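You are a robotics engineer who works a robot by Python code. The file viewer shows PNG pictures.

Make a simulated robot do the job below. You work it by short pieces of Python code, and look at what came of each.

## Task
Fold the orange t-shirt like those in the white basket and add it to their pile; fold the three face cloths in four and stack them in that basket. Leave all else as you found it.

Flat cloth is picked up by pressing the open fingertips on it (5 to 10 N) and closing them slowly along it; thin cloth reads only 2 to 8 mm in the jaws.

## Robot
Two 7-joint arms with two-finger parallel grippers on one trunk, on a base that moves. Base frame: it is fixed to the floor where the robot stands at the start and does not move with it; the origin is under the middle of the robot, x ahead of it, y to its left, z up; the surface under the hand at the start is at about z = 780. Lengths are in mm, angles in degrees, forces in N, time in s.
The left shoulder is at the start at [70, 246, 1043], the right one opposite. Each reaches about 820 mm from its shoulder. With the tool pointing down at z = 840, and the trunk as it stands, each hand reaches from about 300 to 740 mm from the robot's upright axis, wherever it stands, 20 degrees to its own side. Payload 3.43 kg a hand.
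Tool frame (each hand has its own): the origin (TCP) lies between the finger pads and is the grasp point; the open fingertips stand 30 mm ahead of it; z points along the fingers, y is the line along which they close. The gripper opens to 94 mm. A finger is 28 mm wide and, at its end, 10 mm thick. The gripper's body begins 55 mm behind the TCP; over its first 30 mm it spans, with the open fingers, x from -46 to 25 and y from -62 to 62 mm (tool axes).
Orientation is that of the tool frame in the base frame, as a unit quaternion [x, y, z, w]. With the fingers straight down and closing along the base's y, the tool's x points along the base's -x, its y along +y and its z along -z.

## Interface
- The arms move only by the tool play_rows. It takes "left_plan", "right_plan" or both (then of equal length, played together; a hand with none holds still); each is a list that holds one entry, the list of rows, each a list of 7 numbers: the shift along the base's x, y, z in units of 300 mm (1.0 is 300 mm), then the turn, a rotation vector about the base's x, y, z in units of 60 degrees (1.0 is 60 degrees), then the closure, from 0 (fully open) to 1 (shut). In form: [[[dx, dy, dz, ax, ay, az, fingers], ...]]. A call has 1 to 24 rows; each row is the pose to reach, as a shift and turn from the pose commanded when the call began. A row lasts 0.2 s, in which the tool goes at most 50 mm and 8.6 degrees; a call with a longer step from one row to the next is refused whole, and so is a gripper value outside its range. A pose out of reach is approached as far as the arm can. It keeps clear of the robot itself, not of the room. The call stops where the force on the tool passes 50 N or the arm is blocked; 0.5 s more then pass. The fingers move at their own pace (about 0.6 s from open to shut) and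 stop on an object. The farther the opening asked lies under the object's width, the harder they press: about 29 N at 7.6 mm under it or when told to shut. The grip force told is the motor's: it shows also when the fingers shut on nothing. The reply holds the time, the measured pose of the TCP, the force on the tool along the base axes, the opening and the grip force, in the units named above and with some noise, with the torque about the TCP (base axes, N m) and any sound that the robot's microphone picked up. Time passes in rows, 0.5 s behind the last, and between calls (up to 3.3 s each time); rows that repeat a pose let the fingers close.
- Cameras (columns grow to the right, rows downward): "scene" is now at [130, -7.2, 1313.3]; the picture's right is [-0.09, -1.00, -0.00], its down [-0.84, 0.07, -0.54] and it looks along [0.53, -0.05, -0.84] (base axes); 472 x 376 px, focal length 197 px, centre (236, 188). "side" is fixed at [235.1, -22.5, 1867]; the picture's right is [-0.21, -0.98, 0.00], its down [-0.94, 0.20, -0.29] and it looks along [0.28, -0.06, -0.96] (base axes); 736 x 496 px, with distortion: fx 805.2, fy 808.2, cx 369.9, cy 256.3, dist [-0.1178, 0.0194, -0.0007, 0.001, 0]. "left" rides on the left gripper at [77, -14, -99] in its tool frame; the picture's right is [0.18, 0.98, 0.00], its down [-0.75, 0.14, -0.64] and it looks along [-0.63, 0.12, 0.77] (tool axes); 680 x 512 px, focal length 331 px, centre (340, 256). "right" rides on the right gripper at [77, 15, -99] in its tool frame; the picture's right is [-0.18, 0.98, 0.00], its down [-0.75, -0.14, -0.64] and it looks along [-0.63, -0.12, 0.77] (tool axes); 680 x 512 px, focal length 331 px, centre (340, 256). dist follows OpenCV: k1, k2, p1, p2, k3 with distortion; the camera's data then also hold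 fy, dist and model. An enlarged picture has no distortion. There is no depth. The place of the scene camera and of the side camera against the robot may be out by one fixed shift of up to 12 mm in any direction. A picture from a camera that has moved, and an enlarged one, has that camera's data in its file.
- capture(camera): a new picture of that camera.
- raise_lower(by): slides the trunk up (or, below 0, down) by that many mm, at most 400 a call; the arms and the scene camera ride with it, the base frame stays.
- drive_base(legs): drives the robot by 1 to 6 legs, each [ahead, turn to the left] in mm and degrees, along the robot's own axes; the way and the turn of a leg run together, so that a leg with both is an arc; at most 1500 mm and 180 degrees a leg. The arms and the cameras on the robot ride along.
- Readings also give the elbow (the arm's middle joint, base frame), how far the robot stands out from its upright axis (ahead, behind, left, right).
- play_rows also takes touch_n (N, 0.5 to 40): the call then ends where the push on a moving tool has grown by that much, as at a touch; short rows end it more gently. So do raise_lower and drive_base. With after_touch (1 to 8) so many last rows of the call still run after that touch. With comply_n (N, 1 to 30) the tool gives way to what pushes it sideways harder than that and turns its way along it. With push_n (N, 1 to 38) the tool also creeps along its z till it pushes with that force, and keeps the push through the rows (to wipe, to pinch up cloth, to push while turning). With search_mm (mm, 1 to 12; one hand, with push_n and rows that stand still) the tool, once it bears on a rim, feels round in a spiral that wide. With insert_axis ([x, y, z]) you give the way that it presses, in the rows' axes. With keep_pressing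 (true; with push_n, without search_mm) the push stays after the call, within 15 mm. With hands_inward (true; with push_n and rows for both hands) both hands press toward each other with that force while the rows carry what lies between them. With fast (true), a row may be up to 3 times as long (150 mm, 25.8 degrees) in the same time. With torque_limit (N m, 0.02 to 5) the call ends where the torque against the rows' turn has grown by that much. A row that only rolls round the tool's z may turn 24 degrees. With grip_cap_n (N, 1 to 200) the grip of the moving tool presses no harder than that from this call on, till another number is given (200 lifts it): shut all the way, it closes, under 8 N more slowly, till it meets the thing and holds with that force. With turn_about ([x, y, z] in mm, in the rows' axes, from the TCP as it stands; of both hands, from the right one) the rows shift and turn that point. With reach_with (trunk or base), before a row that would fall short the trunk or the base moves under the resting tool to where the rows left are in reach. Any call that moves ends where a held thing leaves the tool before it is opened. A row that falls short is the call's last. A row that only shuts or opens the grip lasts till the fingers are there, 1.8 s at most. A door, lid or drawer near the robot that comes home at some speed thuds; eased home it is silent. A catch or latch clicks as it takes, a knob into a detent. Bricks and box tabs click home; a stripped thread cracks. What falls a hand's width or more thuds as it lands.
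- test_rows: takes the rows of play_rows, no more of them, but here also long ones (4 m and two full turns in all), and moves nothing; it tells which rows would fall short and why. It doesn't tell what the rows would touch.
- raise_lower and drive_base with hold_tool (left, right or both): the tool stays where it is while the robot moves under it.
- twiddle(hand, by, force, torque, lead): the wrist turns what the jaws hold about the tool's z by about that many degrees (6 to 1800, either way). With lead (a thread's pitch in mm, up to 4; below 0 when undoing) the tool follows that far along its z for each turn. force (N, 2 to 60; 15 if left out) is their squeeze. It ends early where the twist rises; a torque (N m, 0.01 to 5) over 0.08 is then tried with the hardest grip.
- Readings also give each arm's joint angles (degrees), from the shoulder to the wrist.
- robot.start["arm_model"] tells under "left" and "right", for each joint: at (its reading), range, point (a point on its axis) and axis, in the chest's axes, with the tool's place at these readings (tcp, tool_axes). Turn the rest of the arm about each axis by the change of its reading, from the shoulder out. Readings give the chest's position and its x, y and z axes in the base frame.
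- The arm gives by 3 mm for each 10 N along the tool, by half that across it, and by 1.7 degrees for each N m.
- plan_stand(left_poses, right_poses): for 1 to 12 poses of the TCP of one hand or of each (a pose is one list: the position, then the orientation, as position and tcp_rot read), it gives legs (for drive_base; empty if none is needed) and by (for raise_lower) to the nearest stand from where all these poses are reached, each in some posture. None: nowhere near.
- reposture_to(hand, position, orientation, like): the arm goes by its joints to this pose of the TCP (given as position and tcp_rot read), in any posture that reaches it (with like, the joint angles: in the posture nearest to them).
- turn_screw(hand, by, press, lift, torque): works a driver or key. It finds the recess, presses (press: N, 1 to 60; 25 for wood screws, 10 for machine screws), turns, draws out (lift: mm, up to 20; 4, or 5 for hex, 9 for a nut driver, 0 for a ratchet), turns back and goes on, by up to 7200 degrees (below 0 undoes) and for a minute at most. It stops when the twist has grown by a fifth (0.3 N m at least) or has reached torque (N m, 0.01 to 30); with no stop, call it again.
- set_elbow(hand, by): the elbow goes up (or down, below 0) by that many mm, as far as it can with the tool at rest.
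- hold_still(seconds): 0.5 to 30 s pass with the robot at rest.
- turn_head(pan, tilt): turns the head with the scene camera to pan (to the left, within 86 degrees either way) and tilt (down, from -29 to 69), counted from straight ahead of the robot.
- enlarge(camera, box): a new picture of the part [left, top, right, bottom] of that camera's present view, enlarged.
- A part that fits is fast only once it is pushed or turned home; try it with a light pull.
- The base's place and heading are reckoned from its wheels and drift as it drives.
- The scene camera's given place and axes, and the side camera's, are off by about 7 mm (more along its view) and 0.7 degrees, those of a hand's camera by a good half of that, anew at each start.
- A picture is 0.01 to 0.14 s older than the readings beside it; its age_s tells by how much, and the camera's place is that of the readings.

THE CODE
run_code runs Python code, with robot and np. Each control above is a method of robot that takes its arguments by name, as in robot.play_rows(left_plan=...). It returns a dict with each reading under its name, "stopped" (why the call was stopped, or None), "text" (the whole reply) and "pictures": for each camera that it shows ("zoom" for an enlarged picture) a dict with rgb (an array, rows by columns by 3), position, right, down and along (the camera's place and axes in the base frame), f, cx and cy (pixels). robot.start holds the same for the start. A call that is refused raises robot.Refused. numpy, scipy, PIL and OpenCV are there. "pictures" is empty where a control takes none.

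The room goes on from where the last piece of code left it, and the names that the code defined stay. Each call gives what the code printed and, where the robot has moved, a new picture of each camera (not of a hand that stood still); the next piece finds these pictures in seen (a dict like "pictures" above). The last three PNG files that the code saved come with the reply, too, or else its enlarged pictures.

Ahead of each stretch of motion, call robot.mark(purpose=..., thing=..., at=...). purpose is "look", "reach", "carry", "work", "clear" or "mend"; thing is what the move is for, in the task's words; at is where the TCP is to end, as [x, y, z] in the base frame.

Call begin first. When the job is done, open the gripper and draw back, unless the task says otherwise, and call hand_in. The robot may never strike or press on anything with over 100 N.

Request:
begin()

```text
The code runs in /workdir/runs/start0.
time: 0.0
left_position: [541.6, 108.1, 1021.4]
left_tcp_rot: [0.001, 1.0, 0.001, 0.002]
left_force: [0.0, 0.0, 0.0]
left_torque: [0.0, 0.0, 0.0]
left_gripper_width: 94.1
left_grip_force: 0.1
left_joint angles: [151.8, -4.4, 18.1, 79.4, 19.9, -86.0, 44.4]
left_elbow: [231.0, 215.0, 1284.0]
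right_position: [364.3, -216.7, 991.0]
right_tcp_rot: [-0.001, 1.0, 0.0, 0.0]
right_force: [0.0, 0.0, 0.0]
right_torque: [0.0, 0.0, 0.0]
right_gripper_width: 94.1
right_grip_force: 0.1
right_joint angles: [152.0, 60.1, 50.9, 128.7, -24.4, -106.1, 91.2]
right_elbow: [164.0, -486.0, 1180.0]
trunk travel left (down, up): [-623.0, 217.0]
robot x, y, heading: [0.6, -2.4, -0.2]
stands out: [600.0, 270.0, 310.0, 560.0]
chest position: [0.1, -0.2, 1043.3]
chest axes: [[1.0, 0.0, -0.0002], [0.0, 1.0, 0.0002], [0.0002, -0.0002, 1.0]]
head pan, tilt: [-5.0, 57.6]
at 0 s; pictures: scene, right, left, side
```

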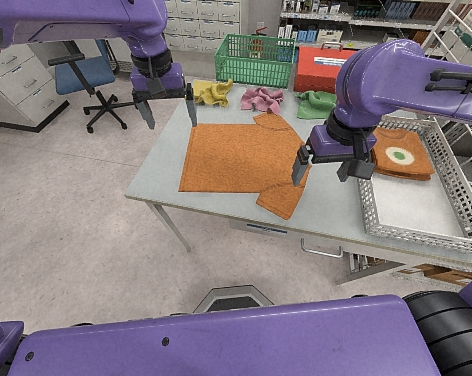

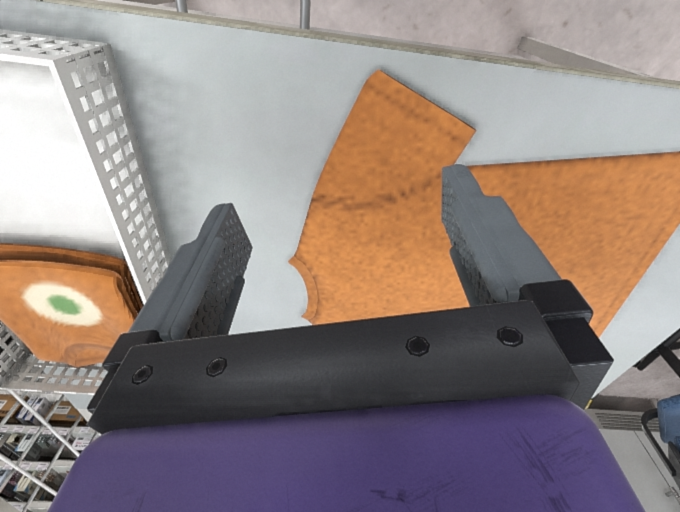

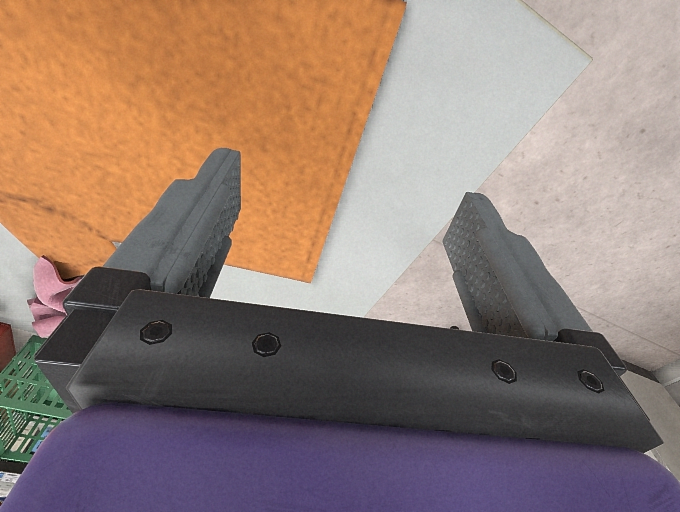

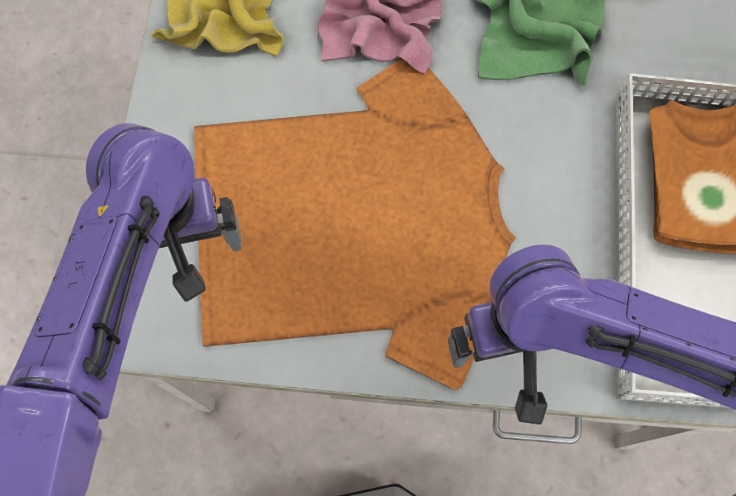

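```python
import json
from PIL import Image
st=robot.start
print(st.keys())
print(st['text'] if 'text' in st else '')
for k,v in st['pictures'].items():
    print(k,{a:(b if a!='rgb' else b.shape) for a,b in v.items()})
print(st['arm_model'])
r=robot.enlarge(camera='scene',box=[340,100,472,250])
Image.fromarray(r['pictures']['zoom']['rgb']).save('a.png')
print({a:(b if a!='rgb' else b.shape) for a,b in r['pictures']['zoom'].items()})
r=robot.enlarge(camera='scene',box=[170,60,350,150])
Image.fromarray(r['pictures']['zoom']['rgb']).save('b.png')
r=robot.enlarge(camera='side',box=[600,60,736,270])
Image.fromarray(r['pictures']['zoom']['rgb']).save('c.png')
```

```text
dict_keys(['stopped', 'text', 'time', 'left_position', 'left_tcp_rot', 'left_force', 'left_torque', 'left_gripper_width', 'left_grip_force', 'left_joint angles', 'left_elbow', 'right_position', 'right_tcp_rot', 'right_force', 'right_torque', 'right_gripper_width', 'right_grip_force', 'right_joint angles', 'right_elbow', 'trunk travel left (down, up)', 'robot x, y, heading', 'stands out', 'chest position', 'chest axes', 'head pan, tilt', 'pictures', 'arm_model'])
time: 0.0
left_position: [541.6, 108.1, 1021.4]
left_tcp_rot: [0.001, 1.0, 0.001, 0.002]
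left_force: [0.0, 0.0, 0.0]
left_torque: [0.0, 0.0, 0.0]
left_gripper_width: 94.1
left_grip_force: 0.1
left_joint angles: [151.8, -4.4, 18.1, 79.4, 19.9, -86.0, 44.4]
left_elbow: [231.0, 215.0, 1284.0]
right_position: [364.3, -216.7, 991.0]
right_tcp_rot: [-0.001, 1.0, 0.0, 0.0]
right_force: [0.0, 0.0, 0.0]
right_torque: [0.0, 0.0, 0.0]
right_gripper_width: 94.1
right_grip_force: 0.1
right_joint angles: [152.0, 60.1, 50.9, 128.7, -24.4, -106.1, 91.2]
right_elbow: [164.0, -486.0, 1180.0]
trunk travel left (down, up): [-623.0, 217.0]
robot x, y, heading: [0.6, -2.4, -0.2]
stands out: [600.0, 270.0, 310.0, 560.0]
chest position: [0.1, -0.2, 1043.3]
chest axes: [[1.0, 0.0, -0.0002], [0.0, 1.0, 0.0002], [0.0002, -0.0002, 1.0]]
head pan, tilt: [-5.0, 57.6]
scene {'position': array([ 130. ,   -7.2, 1313.3]), 'right': array([-8.660e-02, -9.962e-01, -1.000e-04]), 'down': array([-0.8412,  0.0732, -0.5357]), 'along': array([ 0.5337, -0.0463, -0.8444]), 'f': 197.3, 'cx': 236.0, 'cy': 188.0, 'age_s': 0.032, 'rgb': (376, 472, 3)}
right {'position': array([ 286.6, -202.8, 1090.1]), 'right': array([ 1.833e-01,  9.831e-01, -5.000e-04]), 'down': array([ 0.7534, -0.1402,  0.6425]), 'along': array([ 0.6315, -0.1181, -0.7663]), 'f': 330.7, 'cx': 340.0, 'cy': 256.0, 'age_s': 0.023, 'rgb': (512, 680, 3)}
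left {'position': array([ 464.1,   94.8, 1119.9]), 'right': array([-0.1808,  0.9835,  0.0018]), 'down': array([0.7521, 0.1371, 0.6446]), 'along': array([ 0.6336,  0.1179, -0.7646]), 'f': 330.7, 'cx': 340.0, 'cy': 256.0, 'age_s': 0.031, 'rgb': (512, 680, 3)}
side {'position': array([ 235.1,  -22.5, 1867. ]), 'right': array([-0.2083, -0.9781,  0.    ]), 'down': array([-0.9359,  0.1994, -0.2906]), 'along': array([ 0.2842, -0.0605, -0.9569]), 'f': 805.2, 'cx': 369.9, 'cy': 256.3, 'fy': 808.2, 'dist': array([-0.1178,  0.0194, -0.0007,  0.001 ,  0.    ]), 'model': 'radial', 'age_s': 0.058, 'rgb': (496, 736, 3)}
{'left': {'at': [151.8, -4.4, 18.09, 79.4, 19.86, -85.97, 44.4], 'range': [[-66.0, 170.0], [-23.0, 147.0], [-147.0, 147.0], [2.0, 144.0], [-164.0, 164.0], [-164.0, 164.0], [-172.0, 172.0]], 'point': [[69.8, 177.2, 0.1], [69.8, 246.4, 0.0], [110.8, 239.8, 76.4], [230.7, 215.1, 240.5], [336.2, 180.5, 236.6], [540.7, 108.0, 168.3], [540.9, 108.1, 113.3]], 'axis': [[0.0, -1.0, 0.0002], [-0.8814, 0.0001, 0.4724], [-0.4711, 0.0766, -0.8788], [0.3081, 0.9478, -0.0826], [-0.8991, 0.3184, 0.3004], [-0.6091, -0.618, 0.497], [-0.0034, -0.0018, 1.0]], 'slides': [False, False, False, False, False, False, False], 'tcp': [541.3, 108.4, -21.7], 'tool_axes': [[-1.0, 0.0025, -0.0034], [0.0025, 1.0, 0.0018], [0.0034, 0.0018, -1.0]]}, 'right': {'at': [152.04, 60.1, 50.86, 128.71, -24.42, -106.06, 91.15], 'range': [[-66.0, 170.0], [-23.0, 147.0], [-147.0, 147.0], [2.0, 144.0], [-164.0, 164.0], [-164.0, 164.0], [-172.0, 172.0]], 'point': [[69.8, -176.9, 0.1], [69.8, -246.1, 0.1], [90.1, -321.4, 38.4], [163.4, -485.6, 136.5], [242.2, -408.2, 147.6], [363.9, -216.3, 137.9], [363.9, -216.3, 82.9]], 'axis': [[0.0, -1.0, 0.0002], [0.8834, -0.0001, -0.4687], [0.2336, -0.8668, 0.4405], [-0.4287, 0.3148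, 0.8468], [0.5349, 0.8438, -0.0429], [0.8662, 0.0183, -0.4994], [0.0009, -0.0008, -1.0]], 'slides': [False, False, False, False, False, False, False], 'tcp': [364.1, -216.4, -52.1], 'tool_axes': [[-1.0, -0.0015, -0.0009], [-0.0015, 1.0, -0.0008], [0.0009, -0.0008, -1.0]]}}
{'position': array([ 130. ,   -7.2, 1313.3]), 'right': array([-8.660e-02, -9.962e-01, -1.000e-04]), 'down': array([-0.8412,  0.0732, -0.5357]), 'along': array([ 0.5337, -0.0463, -0.8444]), 'f': 494.6, 'cx': -119.6, 'cy': 220.6, 'age_s': 0.032, 'rgb': (376, 472, 3)}
at 0 s; pictures: a.png, b.png, c.png
```

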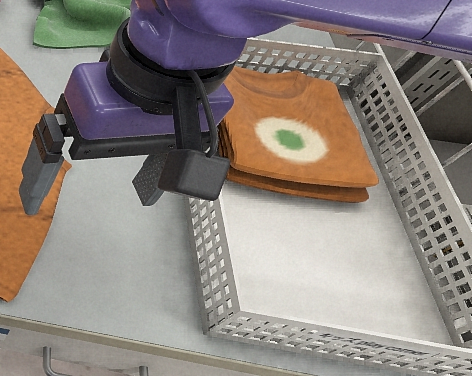

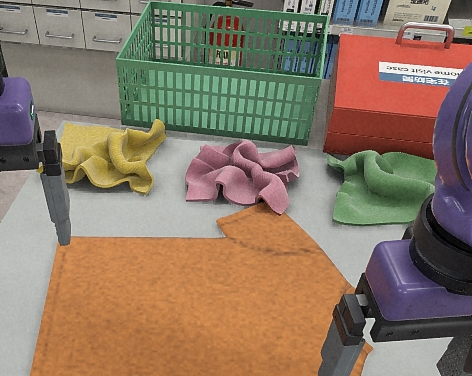

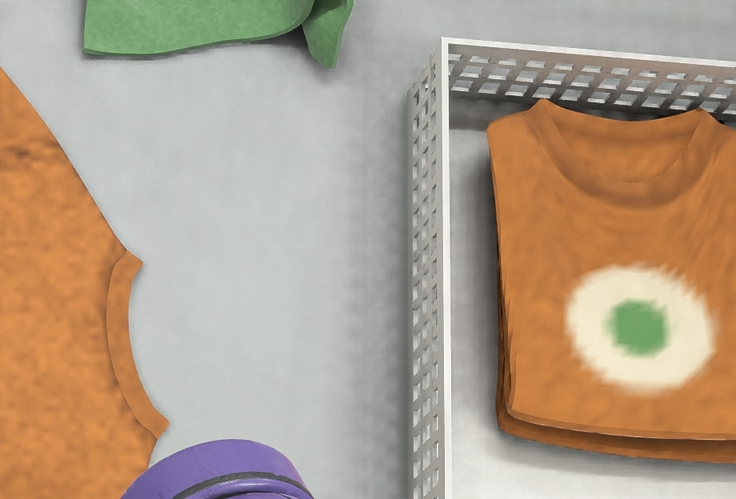

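```python
import cv2
from scipy.spatial.transform import Rotation as R
def ray(p,u,v):
    fx=p['f']; fy=p.get('fy',fx)
    if p.get('dist') is not None:
        K=np.array([[fx,0,p['cx']],[0,fy,p['cy']],[0,0,1]])
        x,y=cv2.undistortPoints(np.array([[[u,v]]],float),K,np.array(p['dist'],float))[0,0]
    else:
        x=(u-p['cx'])/fx; y=(v-p['cy'])/fy
    d=np.array(p['along'])+x*np.array(p['right'])+y*np.array(p['down'])
    return np.array(p['position'],float),d/np.linalg.norm(d)
def bp(p,u,v,z=780):
    o,d=ray(p,u,v); return o+d*(z-o[2])/d[2]
def proj(p,P):
    P=np.asarray(P,float); D=P-np.array(p['position'])
    zz=D@np.array(p['along']); x=D@np.array(p['right'])/zz; y=D@np.array(p['down'])/zz
    if p.get('dist') is not None:
        k1,k2,p1,p2,k3=p['dist']; r2=x*x+y*y; k=1+k1*r2+k2*r2*r2+k3*r2**3
        x,y=x*k+2*p1*x*y+p2*(r2+2*x*x), y*k+p1*(r2+2*y*y)+2*p2*x*y
    u=p['f']*x+p['cx']; v=p.get('fy',p['f'])*y+p['cy']
    u=np.where(zz>0,u,-1e4)
    return np.stack([u,v],-1)
def tri(*obs):
    A=np.zeros((3,3));b=np.zeros(3);rs=[]
    for p,u,v in obs:
        o,d=ray(p,u,v);M=np.eye(3)-np.outer(d,d);A+=M;b+=M@o;rs.append((o,M))
    X=np.linalg.solve(A,b)
    return X.round(1),[round(float(np.linalg.norm(M@(X-o))),1) for o,M in rs]
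def top(p,x0,x1,y0,y1,z=780,s=1.0,grid=50,name=None,pts=()):
    H=int((x1-x0)*s);W=int((y1-y0)*s)
    X=x1-(np.arange(H)+.5)/s;Y=y1-(np.arange(W)+.5)/s
    XX,YY=np.meshgrid(X,Y,indexing='ij')
    uv=proj(p,np.stack([XX,YY,np.full_like(XX,z)],-1)).astype(np.float32)
    im=cv2.remap(p['rgb'],uv[...,0]-.5,uv[...,1]-.5,cv2.INTER_CUBIC)
    if grid:
        ov=im.copy()
        for x in range(int(np.ceil(x0/grid))*grid,int(x1)+1,grid):
            r_=int((x1-x)*s);cv2.line(ov,(0,r_),(W,r_),(0,0,255),1)
        for y in range(int(np.ceil(y0/grid))*grid,int(y1)+1,grid):
            c=int((y1-y)*s);cv2.line(ov,(c,0),(c,H),(0,0,255),1)
        im=cv2.addWeighted(ov,.25,im,.75,0)
        for x in range(int(np.ceil(x0/grid))*grid,int(x1)+1,grid):
            cv2.putText(im,str(x),(0,int((x1-x)*s)-2),0,.38,(0,0,200),1)
        for y in range(int(np.ceil(y0/grid))*grid,int(y1)+1,grid):
            cv2.putText(im,str(y),(int((y1-y)*s)+1,H-4),0,.38,(0,0,200),1)
    for q in pts:
        cv2.drawMarker(im,(int((y1-q[1])*s),int((x1-q[0])*s)),(255,0,0),cv2.MARKER_CROSS,10,1)
    if name: Image.fromarray(im).save(name)
    return im
P0=st['pictures']
top(P0['side'],250,950,-700,350,s=1.1,name='a.png');
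top(P0['scene'],100,1200,-900,400,s=0.9,name='b.png');
r=robot.enlarge(camera='right',box=[0,200,200,400])
Image.fromarray(r['pictures']['zoom']['rgb']).save('c.png')
np.set_printoptions(suppress=True,precision=1)
S=P0['side']
for n,uv in dict(hemfar=(195,126),hemnear=(203,346),pitfar=(369,110),slfarin=(357,88),slfarout=(411,55),neckfar=(503,168),necknear=(515,238),pitnear=(393,328),slnearin=(385,355),slnearout=(459,390)).items():
    print(n,bp(S,*uv,782))
print(tri((S,385,355),(P0['right'],476,129),(P0['scene'],256,203)))
print(tri((S,459,390),(P0['right'],378,69),(P0['scene'],288,220)))
print(tri((S,195,126),(P0['left'],313,283)))
```

```text
hemfar [810.1 122.4 782. ]
hemnear [479.7 159.6 782. ]
pitfar [ 780.5 -137.2  782. ]
slfarin [ 820.4 -127.2  782. ]
slfarout [ 858.9 -219.8  782. ]
neckfar [ 648.3 -309.5  782. ]
necknear [ 540.8 -298.7  782. ]
pitnear [ 450.5 -100.7  782. ]
slnearin [416.3 -82.  782. ]
slnearout [ 348.9 -169.4  782. ]
(array([420.8, -90.4, 758.5]), [7.0, 2.7, 6.0])
(array([ 351.2, -178.5,  763.7]), [6.6, 3.0, 3.8])
(array([818. , 121.8, 765.7]), [2.8, 2.8])
at 0 s; pictures: a.png, b.png, c.png
```

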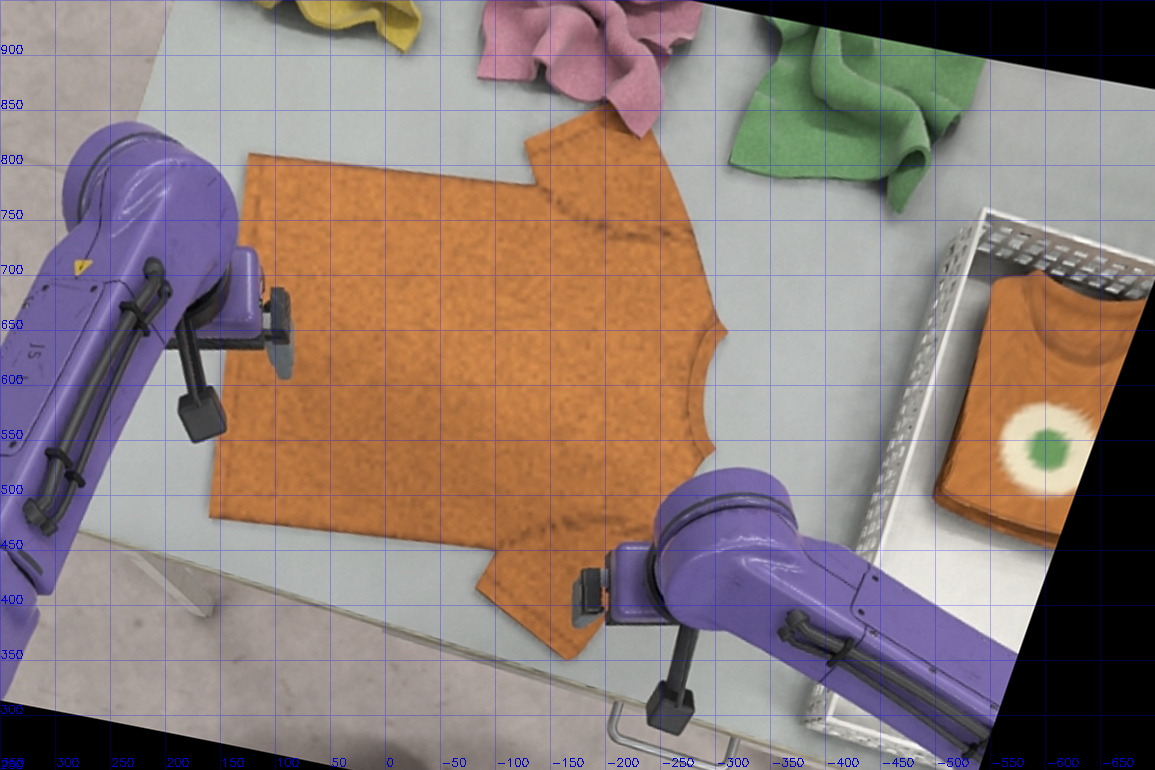

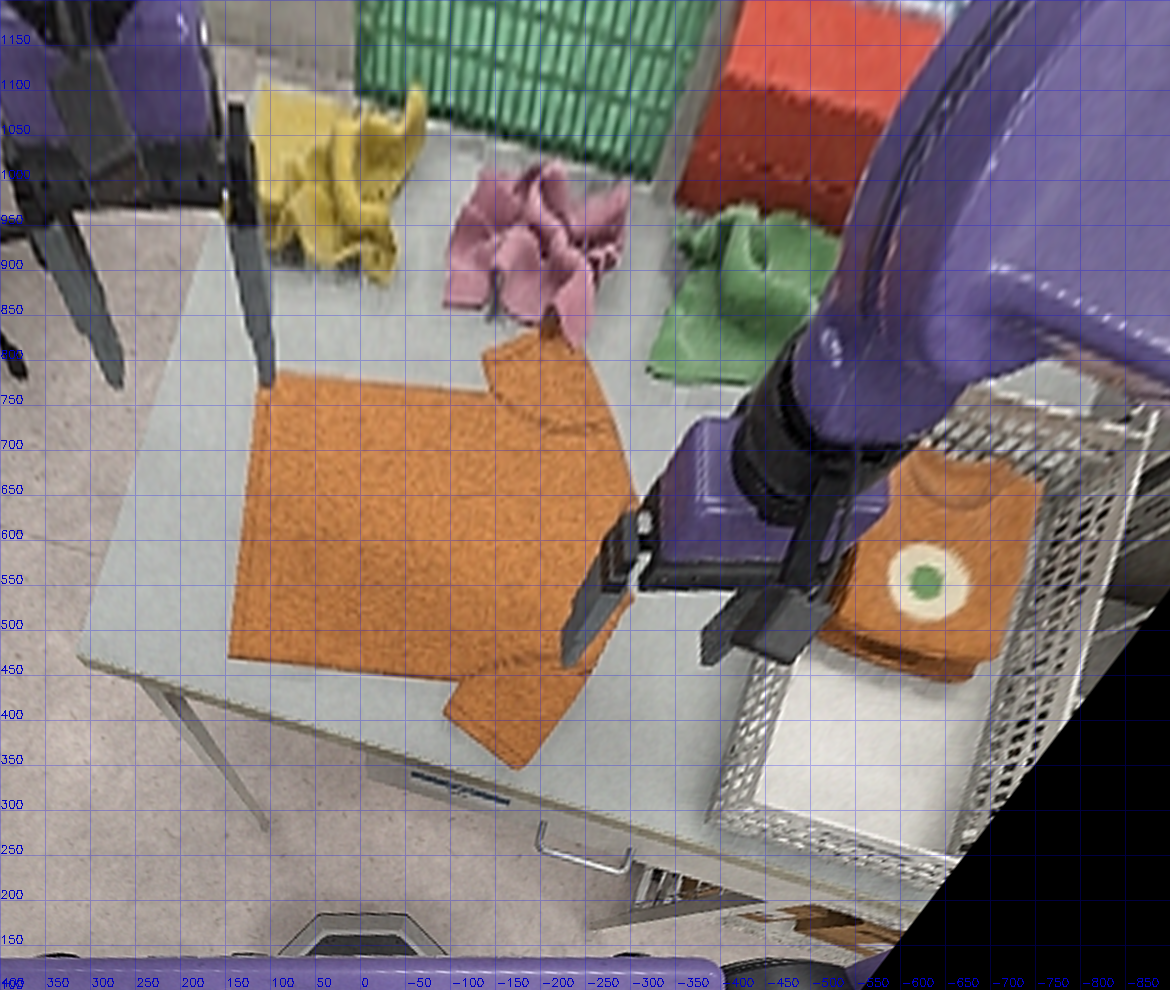

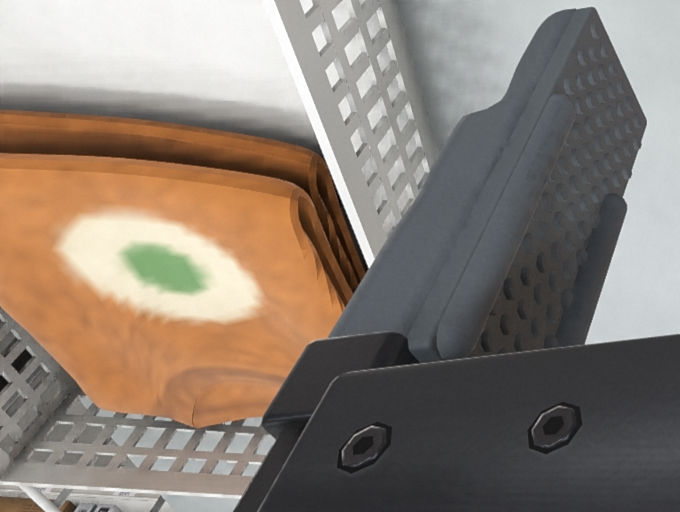

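```python
def zoom(cam,box,name=None,up=1):
    p=robot.enlarge(camera=cam,box=[int(b) for b in box])['pictures']['zoom']
    if name:
        im=Image.fromarray(p['rgb'])
        if up!=1: im=im.resize((int(im.width*up),int(im.height*up)),Image.BICUBIC)
        im.save(name)
    return p
Z1=zoom('scene',[360,118,440,190],'a.png',2)
Z2=zoom('side',[630,170,736,265],'b.png',1.4)
Z3=zoom('right',[70,240,170,320],'c.png',1.4)
```

```text
at 0 s; pictures: a.png, b.png, c.png
```

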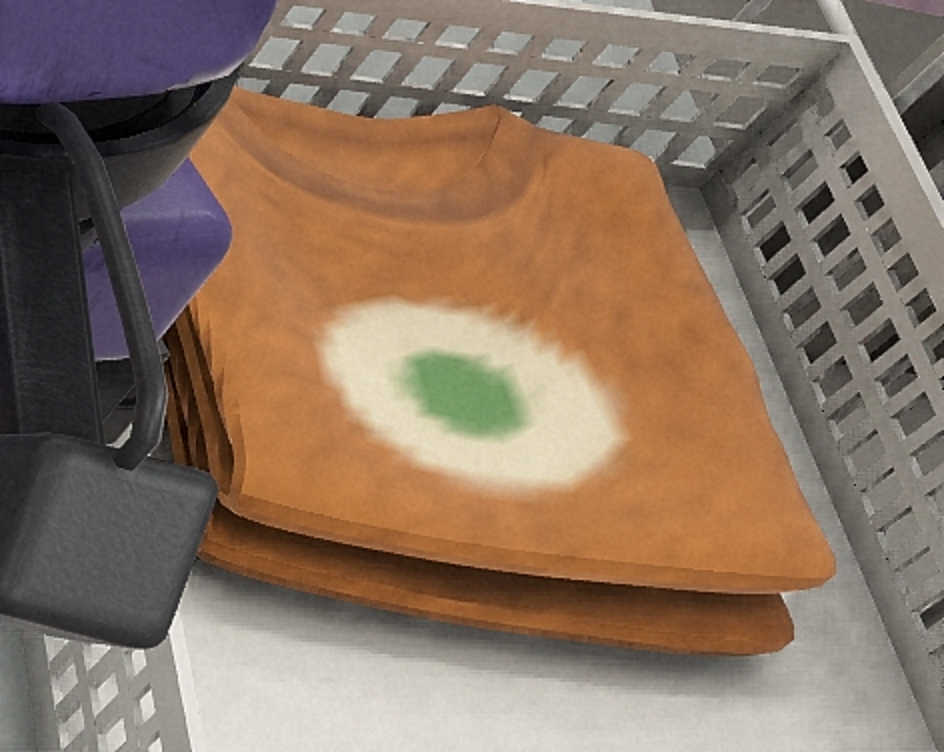

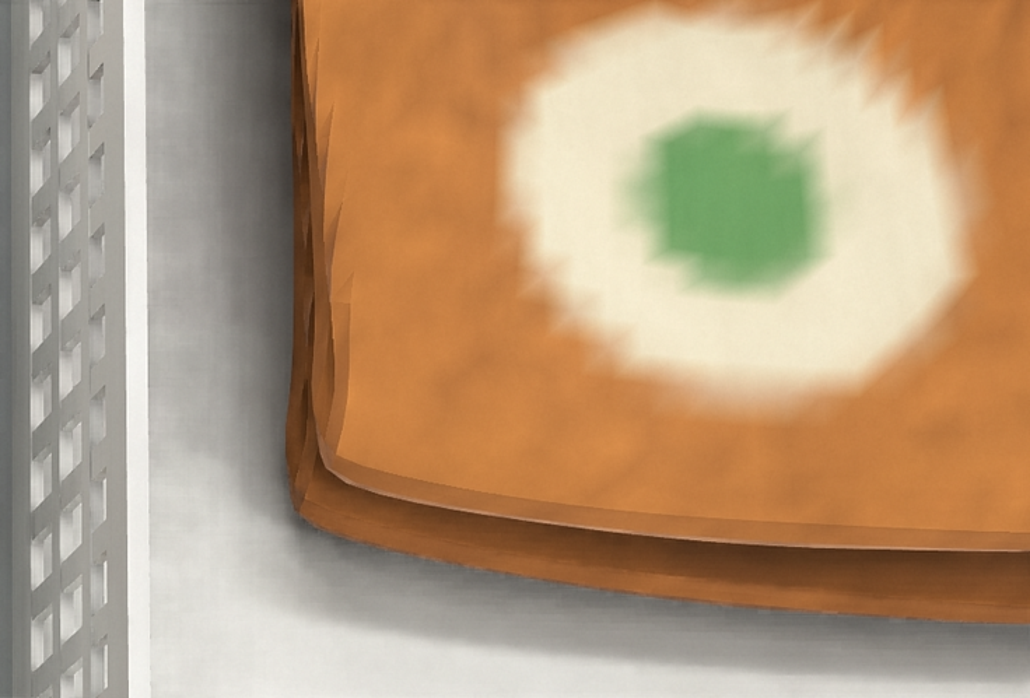

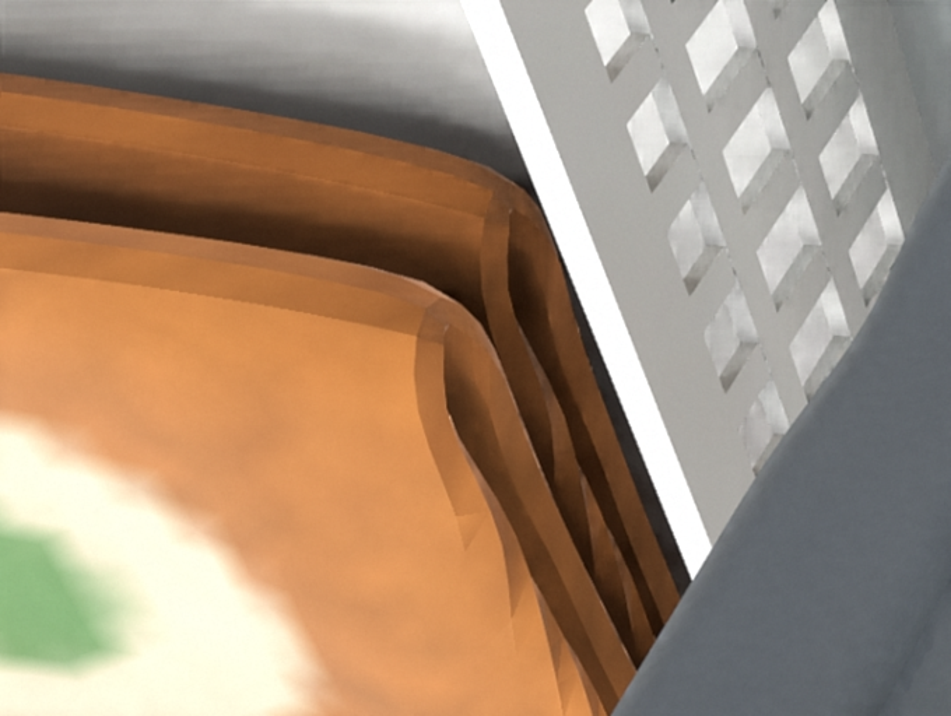

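```python
ZY=zoom('scene',[180,65,245,118],'a.png',2)
ZP=zoom('scene',[230,72,295,125],'b.png',2)
ZG=zoom('scene',[285,78,350,131],'c.png',2)
```

```text
at 0 s; pictures: a.png, b.png, c.png
```

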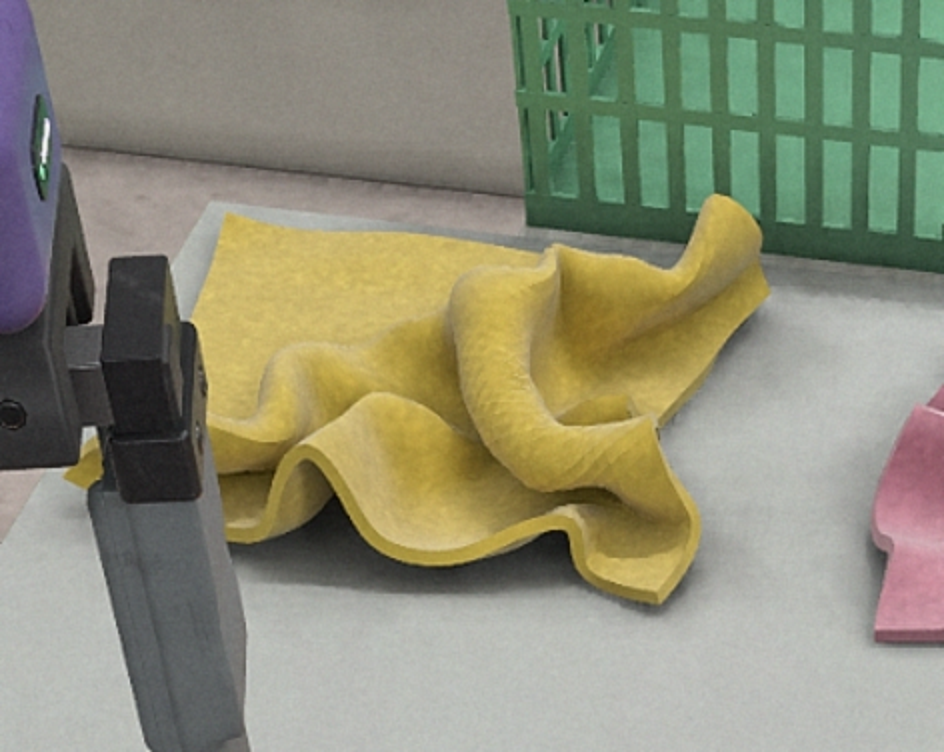

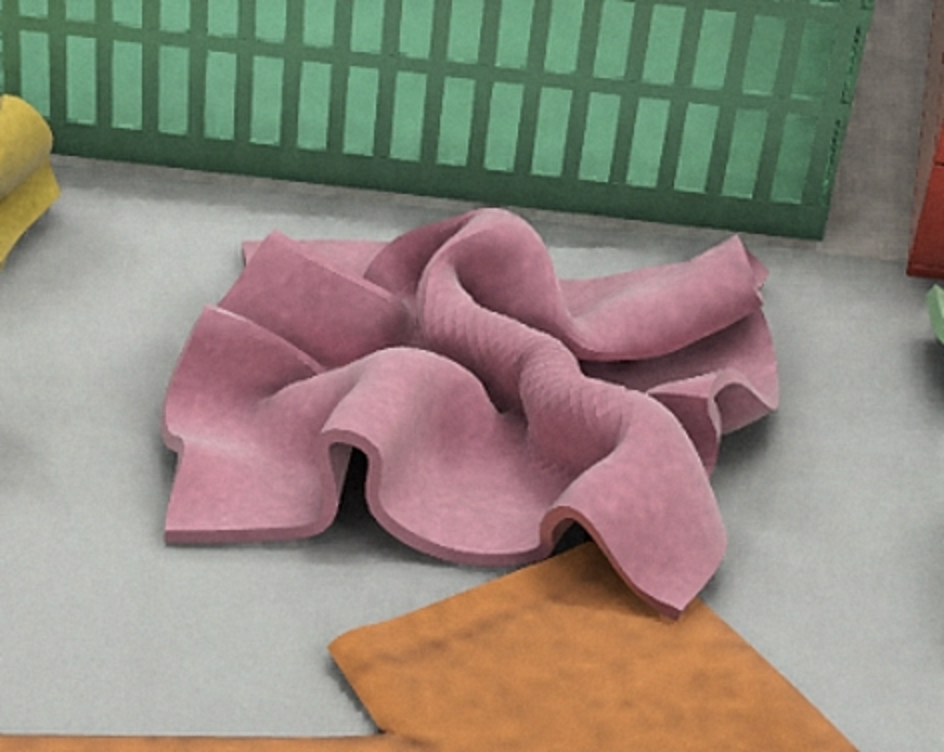

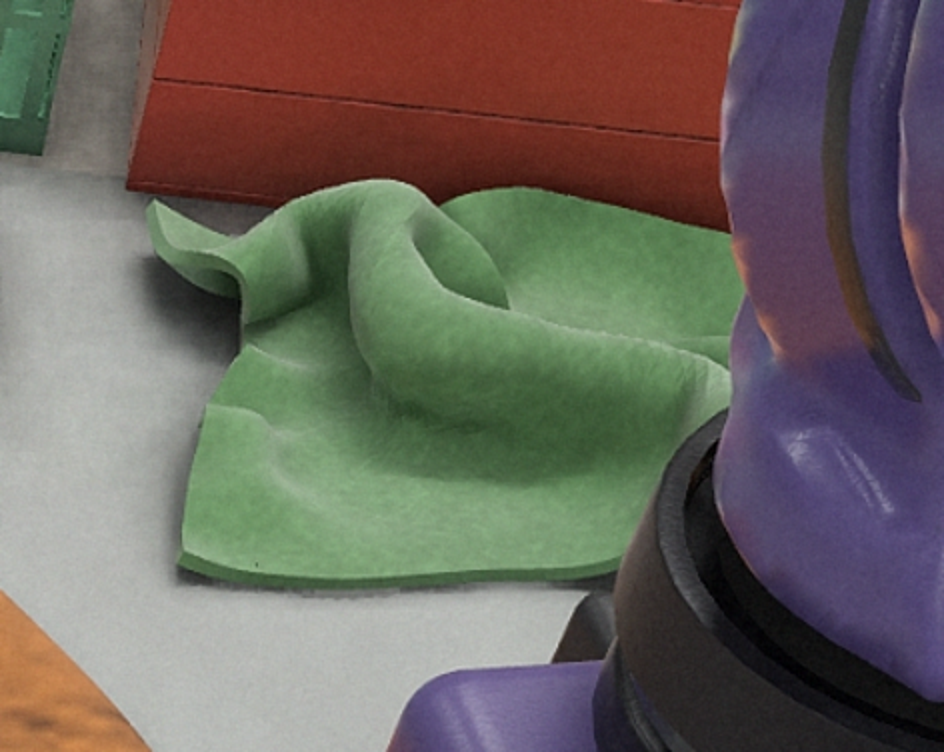

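```python
SY=zoom('side',[140,0,300,100],'a.png',1.3)
SP=zoom('side',[300,0,460,100],'b.png',1.3)
SG=zoom('side',[460,0,620,100],'c.png',1.3)
```

```text
at 0 s; pictures: a.png, b.png, c.png
```

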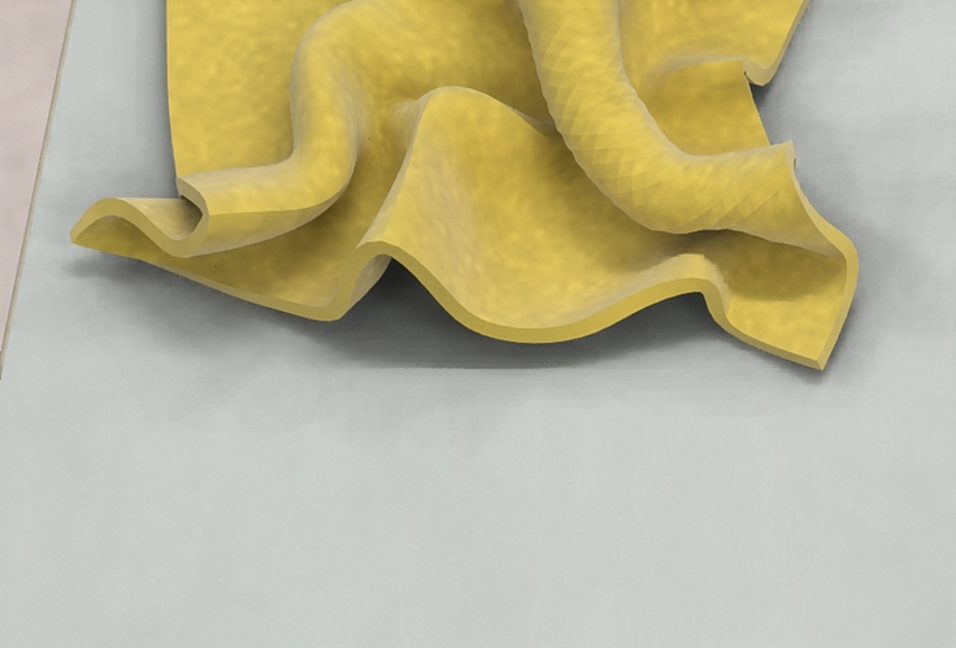

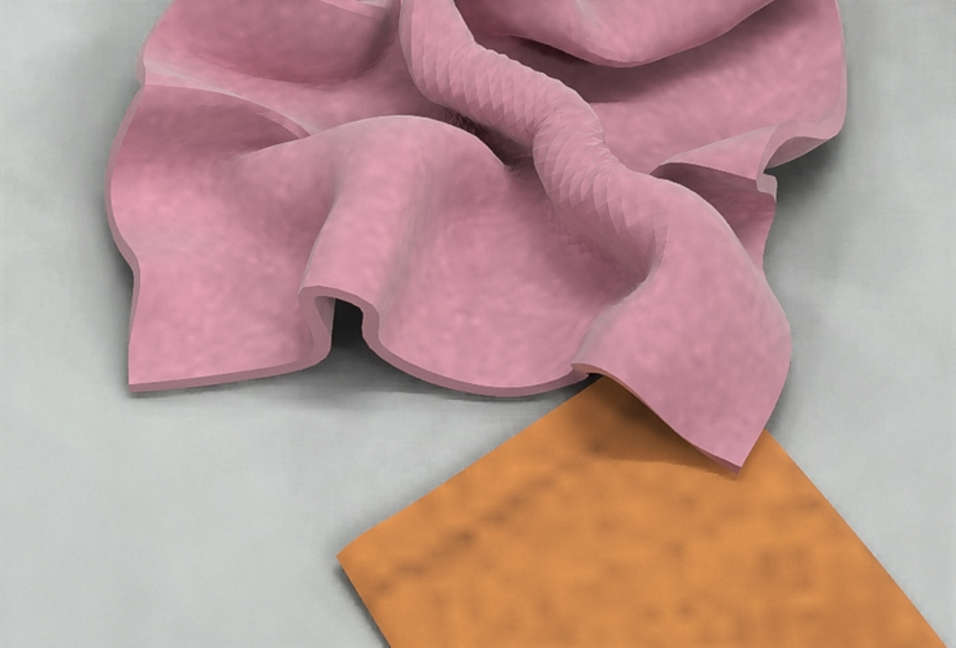

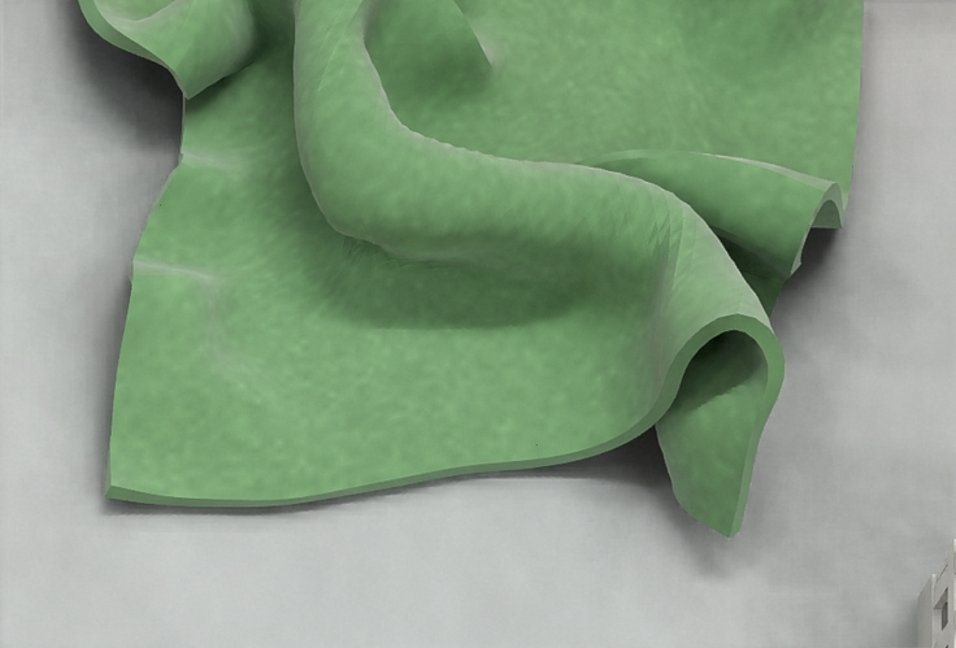

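```python
SZ={'scene':(472,376),'side':(736,496),'left':(680,512),'right':(680,512)}
CAL={c:np.zeros(6) for c in SZ}
def corr(p,cam,c=None):
    c=CAL[cam] if c is None else c
    raw=p.get('raw',p)
    M=np.stack([raw['right'],raw['down'],raw['along']],1)
    M2=M@R.from_rotvec(np.radians(c[3:])).as_matrix()
    q=dict(raw);q['raw']=raw;q['cam']=cam
    q['position']=np.array(raw['position'])+M@c[:3];q['right'],q['down'],q['along']=M2.T
    return q
def cap(cam): return corr(robot.capture(camera=cam)['pictures'][cam],cam)
def zoomat(cam,P,half,name=None,up=1,base=None):
    b=base or cap(cam); uv=proj(b,P); d=(np.array(P)-b['position'])@b['along']
    W,H=SZ[cam]; hh=max(half*b['f']/d,H/14); hw=hh*W/H
    hh=min(hh,H/2);hw=min(hw,W/2)
    u=np.clip(uv[0],hw,W-hw);v=np.clip(uv[1],hh,H-hh)
    return corr(zoom(cam,[round(u-hw),round(v-hh),round(u+hw),round(v+hh)],name,up),cam)
def patch(p,P,h,s=3): return top(p,P[0]-h,P[0]+h,P[1]-h,P[1]+h,z=P[2],s=s,grid=0)
B={c:cap(c) for c in SZ}
pts={'hemfar':([805,120,782],['side','left']),'hemnear':([476,155,782],['side','scene','left']),'slnearin':([414,-85,782],['side','scene','right']),'slnearout':([348,-172,782],['side','scene','right']),
'slfarin':([812,-130,782],['side','scene']),'necknear':([538,-300,782],['side','scene','right']),'tabcorner':([470,318,780],['scene','left']),'green':([795,-315,783],['side','scene'])}
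ZZ={};rows=[]
for n,(P,cs) in pts.items():
    row=[]
    for c in ['side','scene','left' if 'left' in cs else 'right']:
        if c in cs:
            ZZ[n,c]=zoomat(c,P,70,base=B[c]); im=patch(ZZ[n,c],P,40,3)
        else: im=np.zeros((240,240,3),np.uint8)
        row.append(im)
    rows.append(np.vstack(row))
Image.fromarray(np.hstack(rows[:4])).save('a.png');Image.fromarray(np.hstack(rows[4:])).save('b.png')
zoom('scene',[180,200,400,320],'c.png',2);
```

```text
at 0 s; pictures: a.png, b.png, c.png
```

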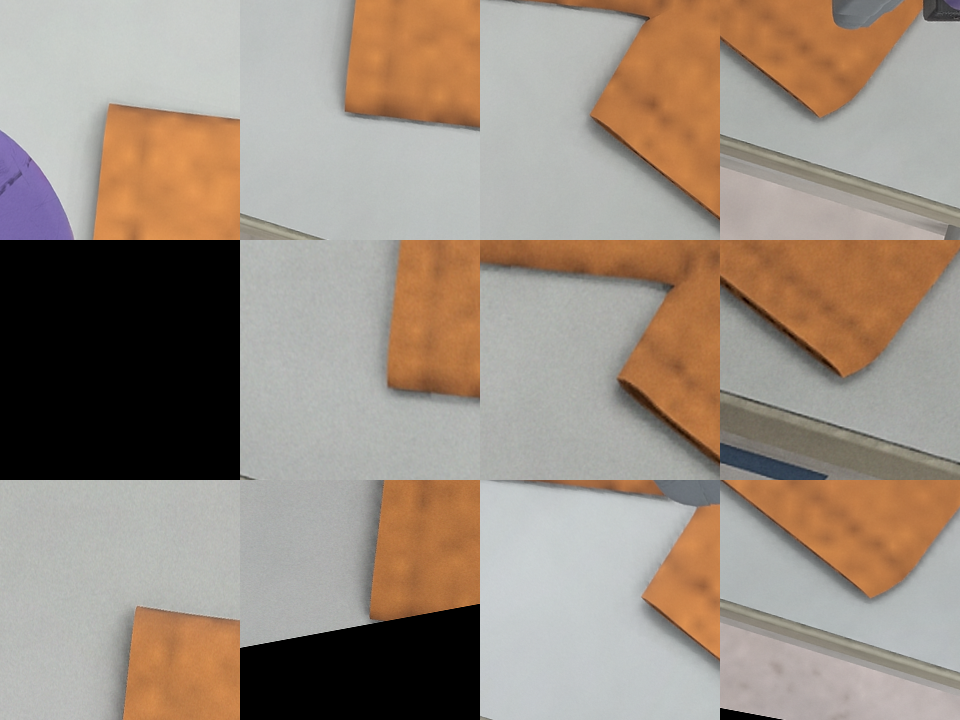

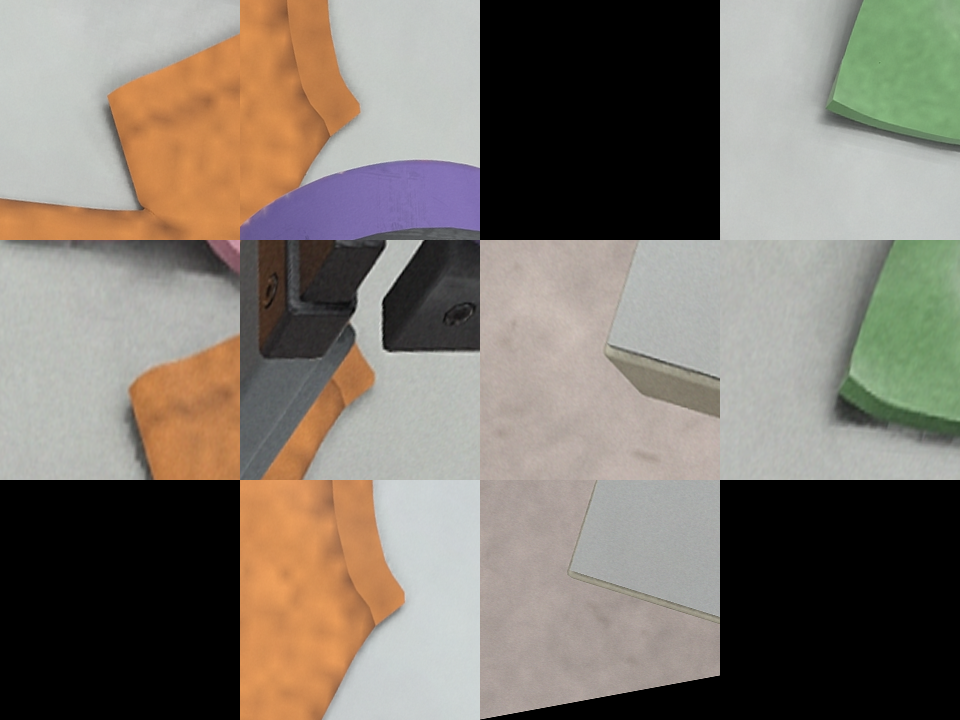

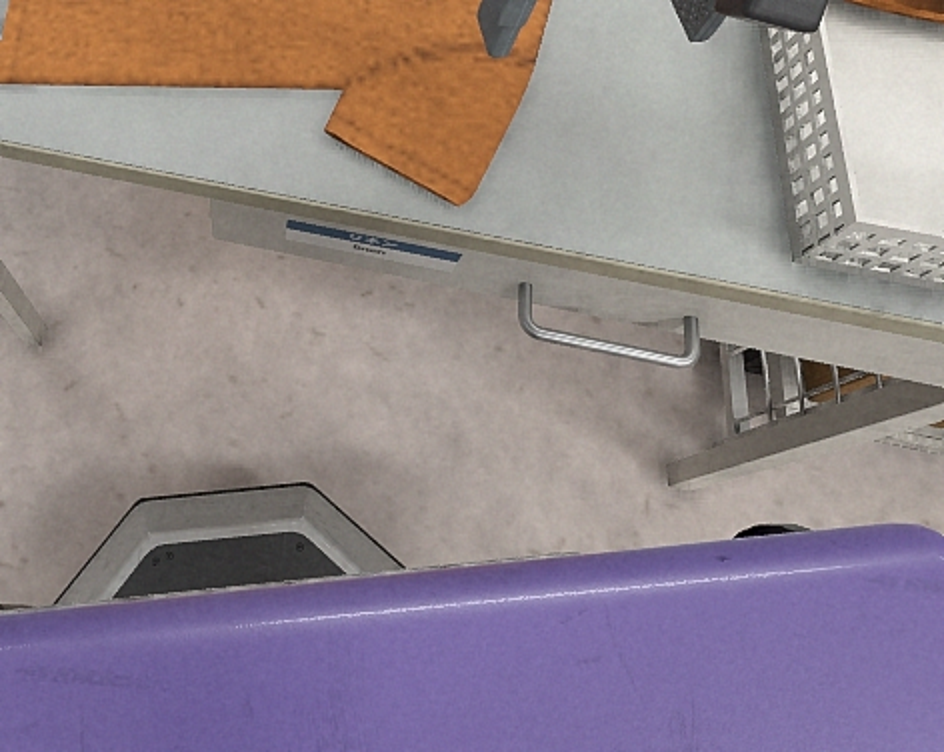

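```python
from scipy.optimize import least_squares
ob={'hemfar':{'side':(110,104),'left':(137,127)},'hemnear':{'side':(105,111),'scene':(148,145),'left':(130,138)},
'slnearin':{'side':(112,115),'scene':(138,139),'right':(162,117)},'slnearout':{'side':(100,116),'scene':(123,136),'right':(150,118)},
'slfarin':{'side':(108,97),'scene':(130,148)},'necknear':{'side':(90,135),'scene':(104,166),'right':(135,144)},'tabcorner':{'scene':(127,106),'left':(90,91)},'green':{'side':(113,99),'scene':(128,134)}}
OBS=[] # (name, zoff or None, [(pic,u,v)])
for n,d in ob.items():
    P=np.array(pts[n][0],float);L=[]
    for c,(u,v) in d.items():
        Q=P+[40-v/3,40-u/3,0];L.append((ZZ[n,c],*proj(ZZ[n,c],Q)))
    OBS.append((n,{'tabcorner':0,'green':6}.get(n,3),L,P,None))
ZT=780.
def bundle(zs=4,z0=780):
    cams=list(SZ)
    def res(x):
        C={c:x[6*i:6*i+6] for i,c in enumerate(cams)};zt=x[24];out=[(zt-z0)/zs]
        for c in cams:
            sg=np.array([6,6,8,.5,.5,.5]) if c in('scene','side') else np.array([2.3,2.3,3,.27,.27,.27])
            out+=list(C[c]/sg)
        for i,(n,zo,L,P,known) in enumerate(OBS):
            X=x[25+3*i:28+3*i]
            if zo is not None: out.append((X[2]-zt-zo)/1.5)
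            if known is not None: out+=list((X-P)/known)
            for p,u,v in L:
                q=corr(p,p['cam'],C[p['cam']]);d=(X-q['position'])@q['along']
                out+=list((proj(q,X)-[u,v])*d/q['f']/0.7)
        return np.array(out)
    x0=np.concatenate([np.zeros(24),[780]]+[o[3] for o in OBS])
    s=least_squares(res,x0)
    for i,c in enumerate(cams): CAL[c]=s.x[6*i:6*i+6];print(c,np.round(CAL[c],2).tolist())
    print('zt',s.x[24],'cost',s.cost)
    for i,o in enumerate(OBS): print(o[0],s.x[25+3*i:28+3*i])
bundle()
B={c:cap(c) for c in SZ}
FL=zoomat('side',[541.6,108.1-30,1000],70,'a.png',1.3)
FL2=zoomat('scene',[541.6,108.1,1010],70,'b.png',2)
FR2=zoomat('scene',[364.3,-216.7,975],70,'c.png',2)
for p,up,c in((FL,1.3,[541.6,108.1,991.4]),(FL2,2,[541.6,108.1,991.4]),(FR2,2,[364.3,-216.7,961])):
    print([(proj(p,np.array(c)+[0,dy,0])*up).round() for dy in(-52,52)])
```

```text
scene [3.4, -5.19, -9.96, -0.03, -0.2, 0.18]
side [3.55, 0.84, 0.32, -0.04, 0.43, -0.2]
left [-2.24, 0.34, 3.95, -0.09, -0.13, -0.2]
right [2.46, -1.3, -4.17, 0.09, 0.18, -0.02]
zt 778.4021196749612 cost 7.443579074312471
hemfar [804.9 111.8 781.5]
hemnear [474.  148.1 781.8]
slnearin [412.1 -93.9 781.6]
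slnearout [ 345.7 -177.5  781.1]
slfarin [ 815.6 -137.2  781.3]
necknear [ 529.6 -301.9  780.5]
tabcorner [483.2 323.6 778.2]
green [ 797.8 -323.4  785. ]
[array([586., 319.]), array([122., 411.])]
[array([775., 437.]), array([228., 471.])]
[array([711., 395.]), array([181., 435.])]
at 0 s; pictures: a.png, b.png, c.png
```

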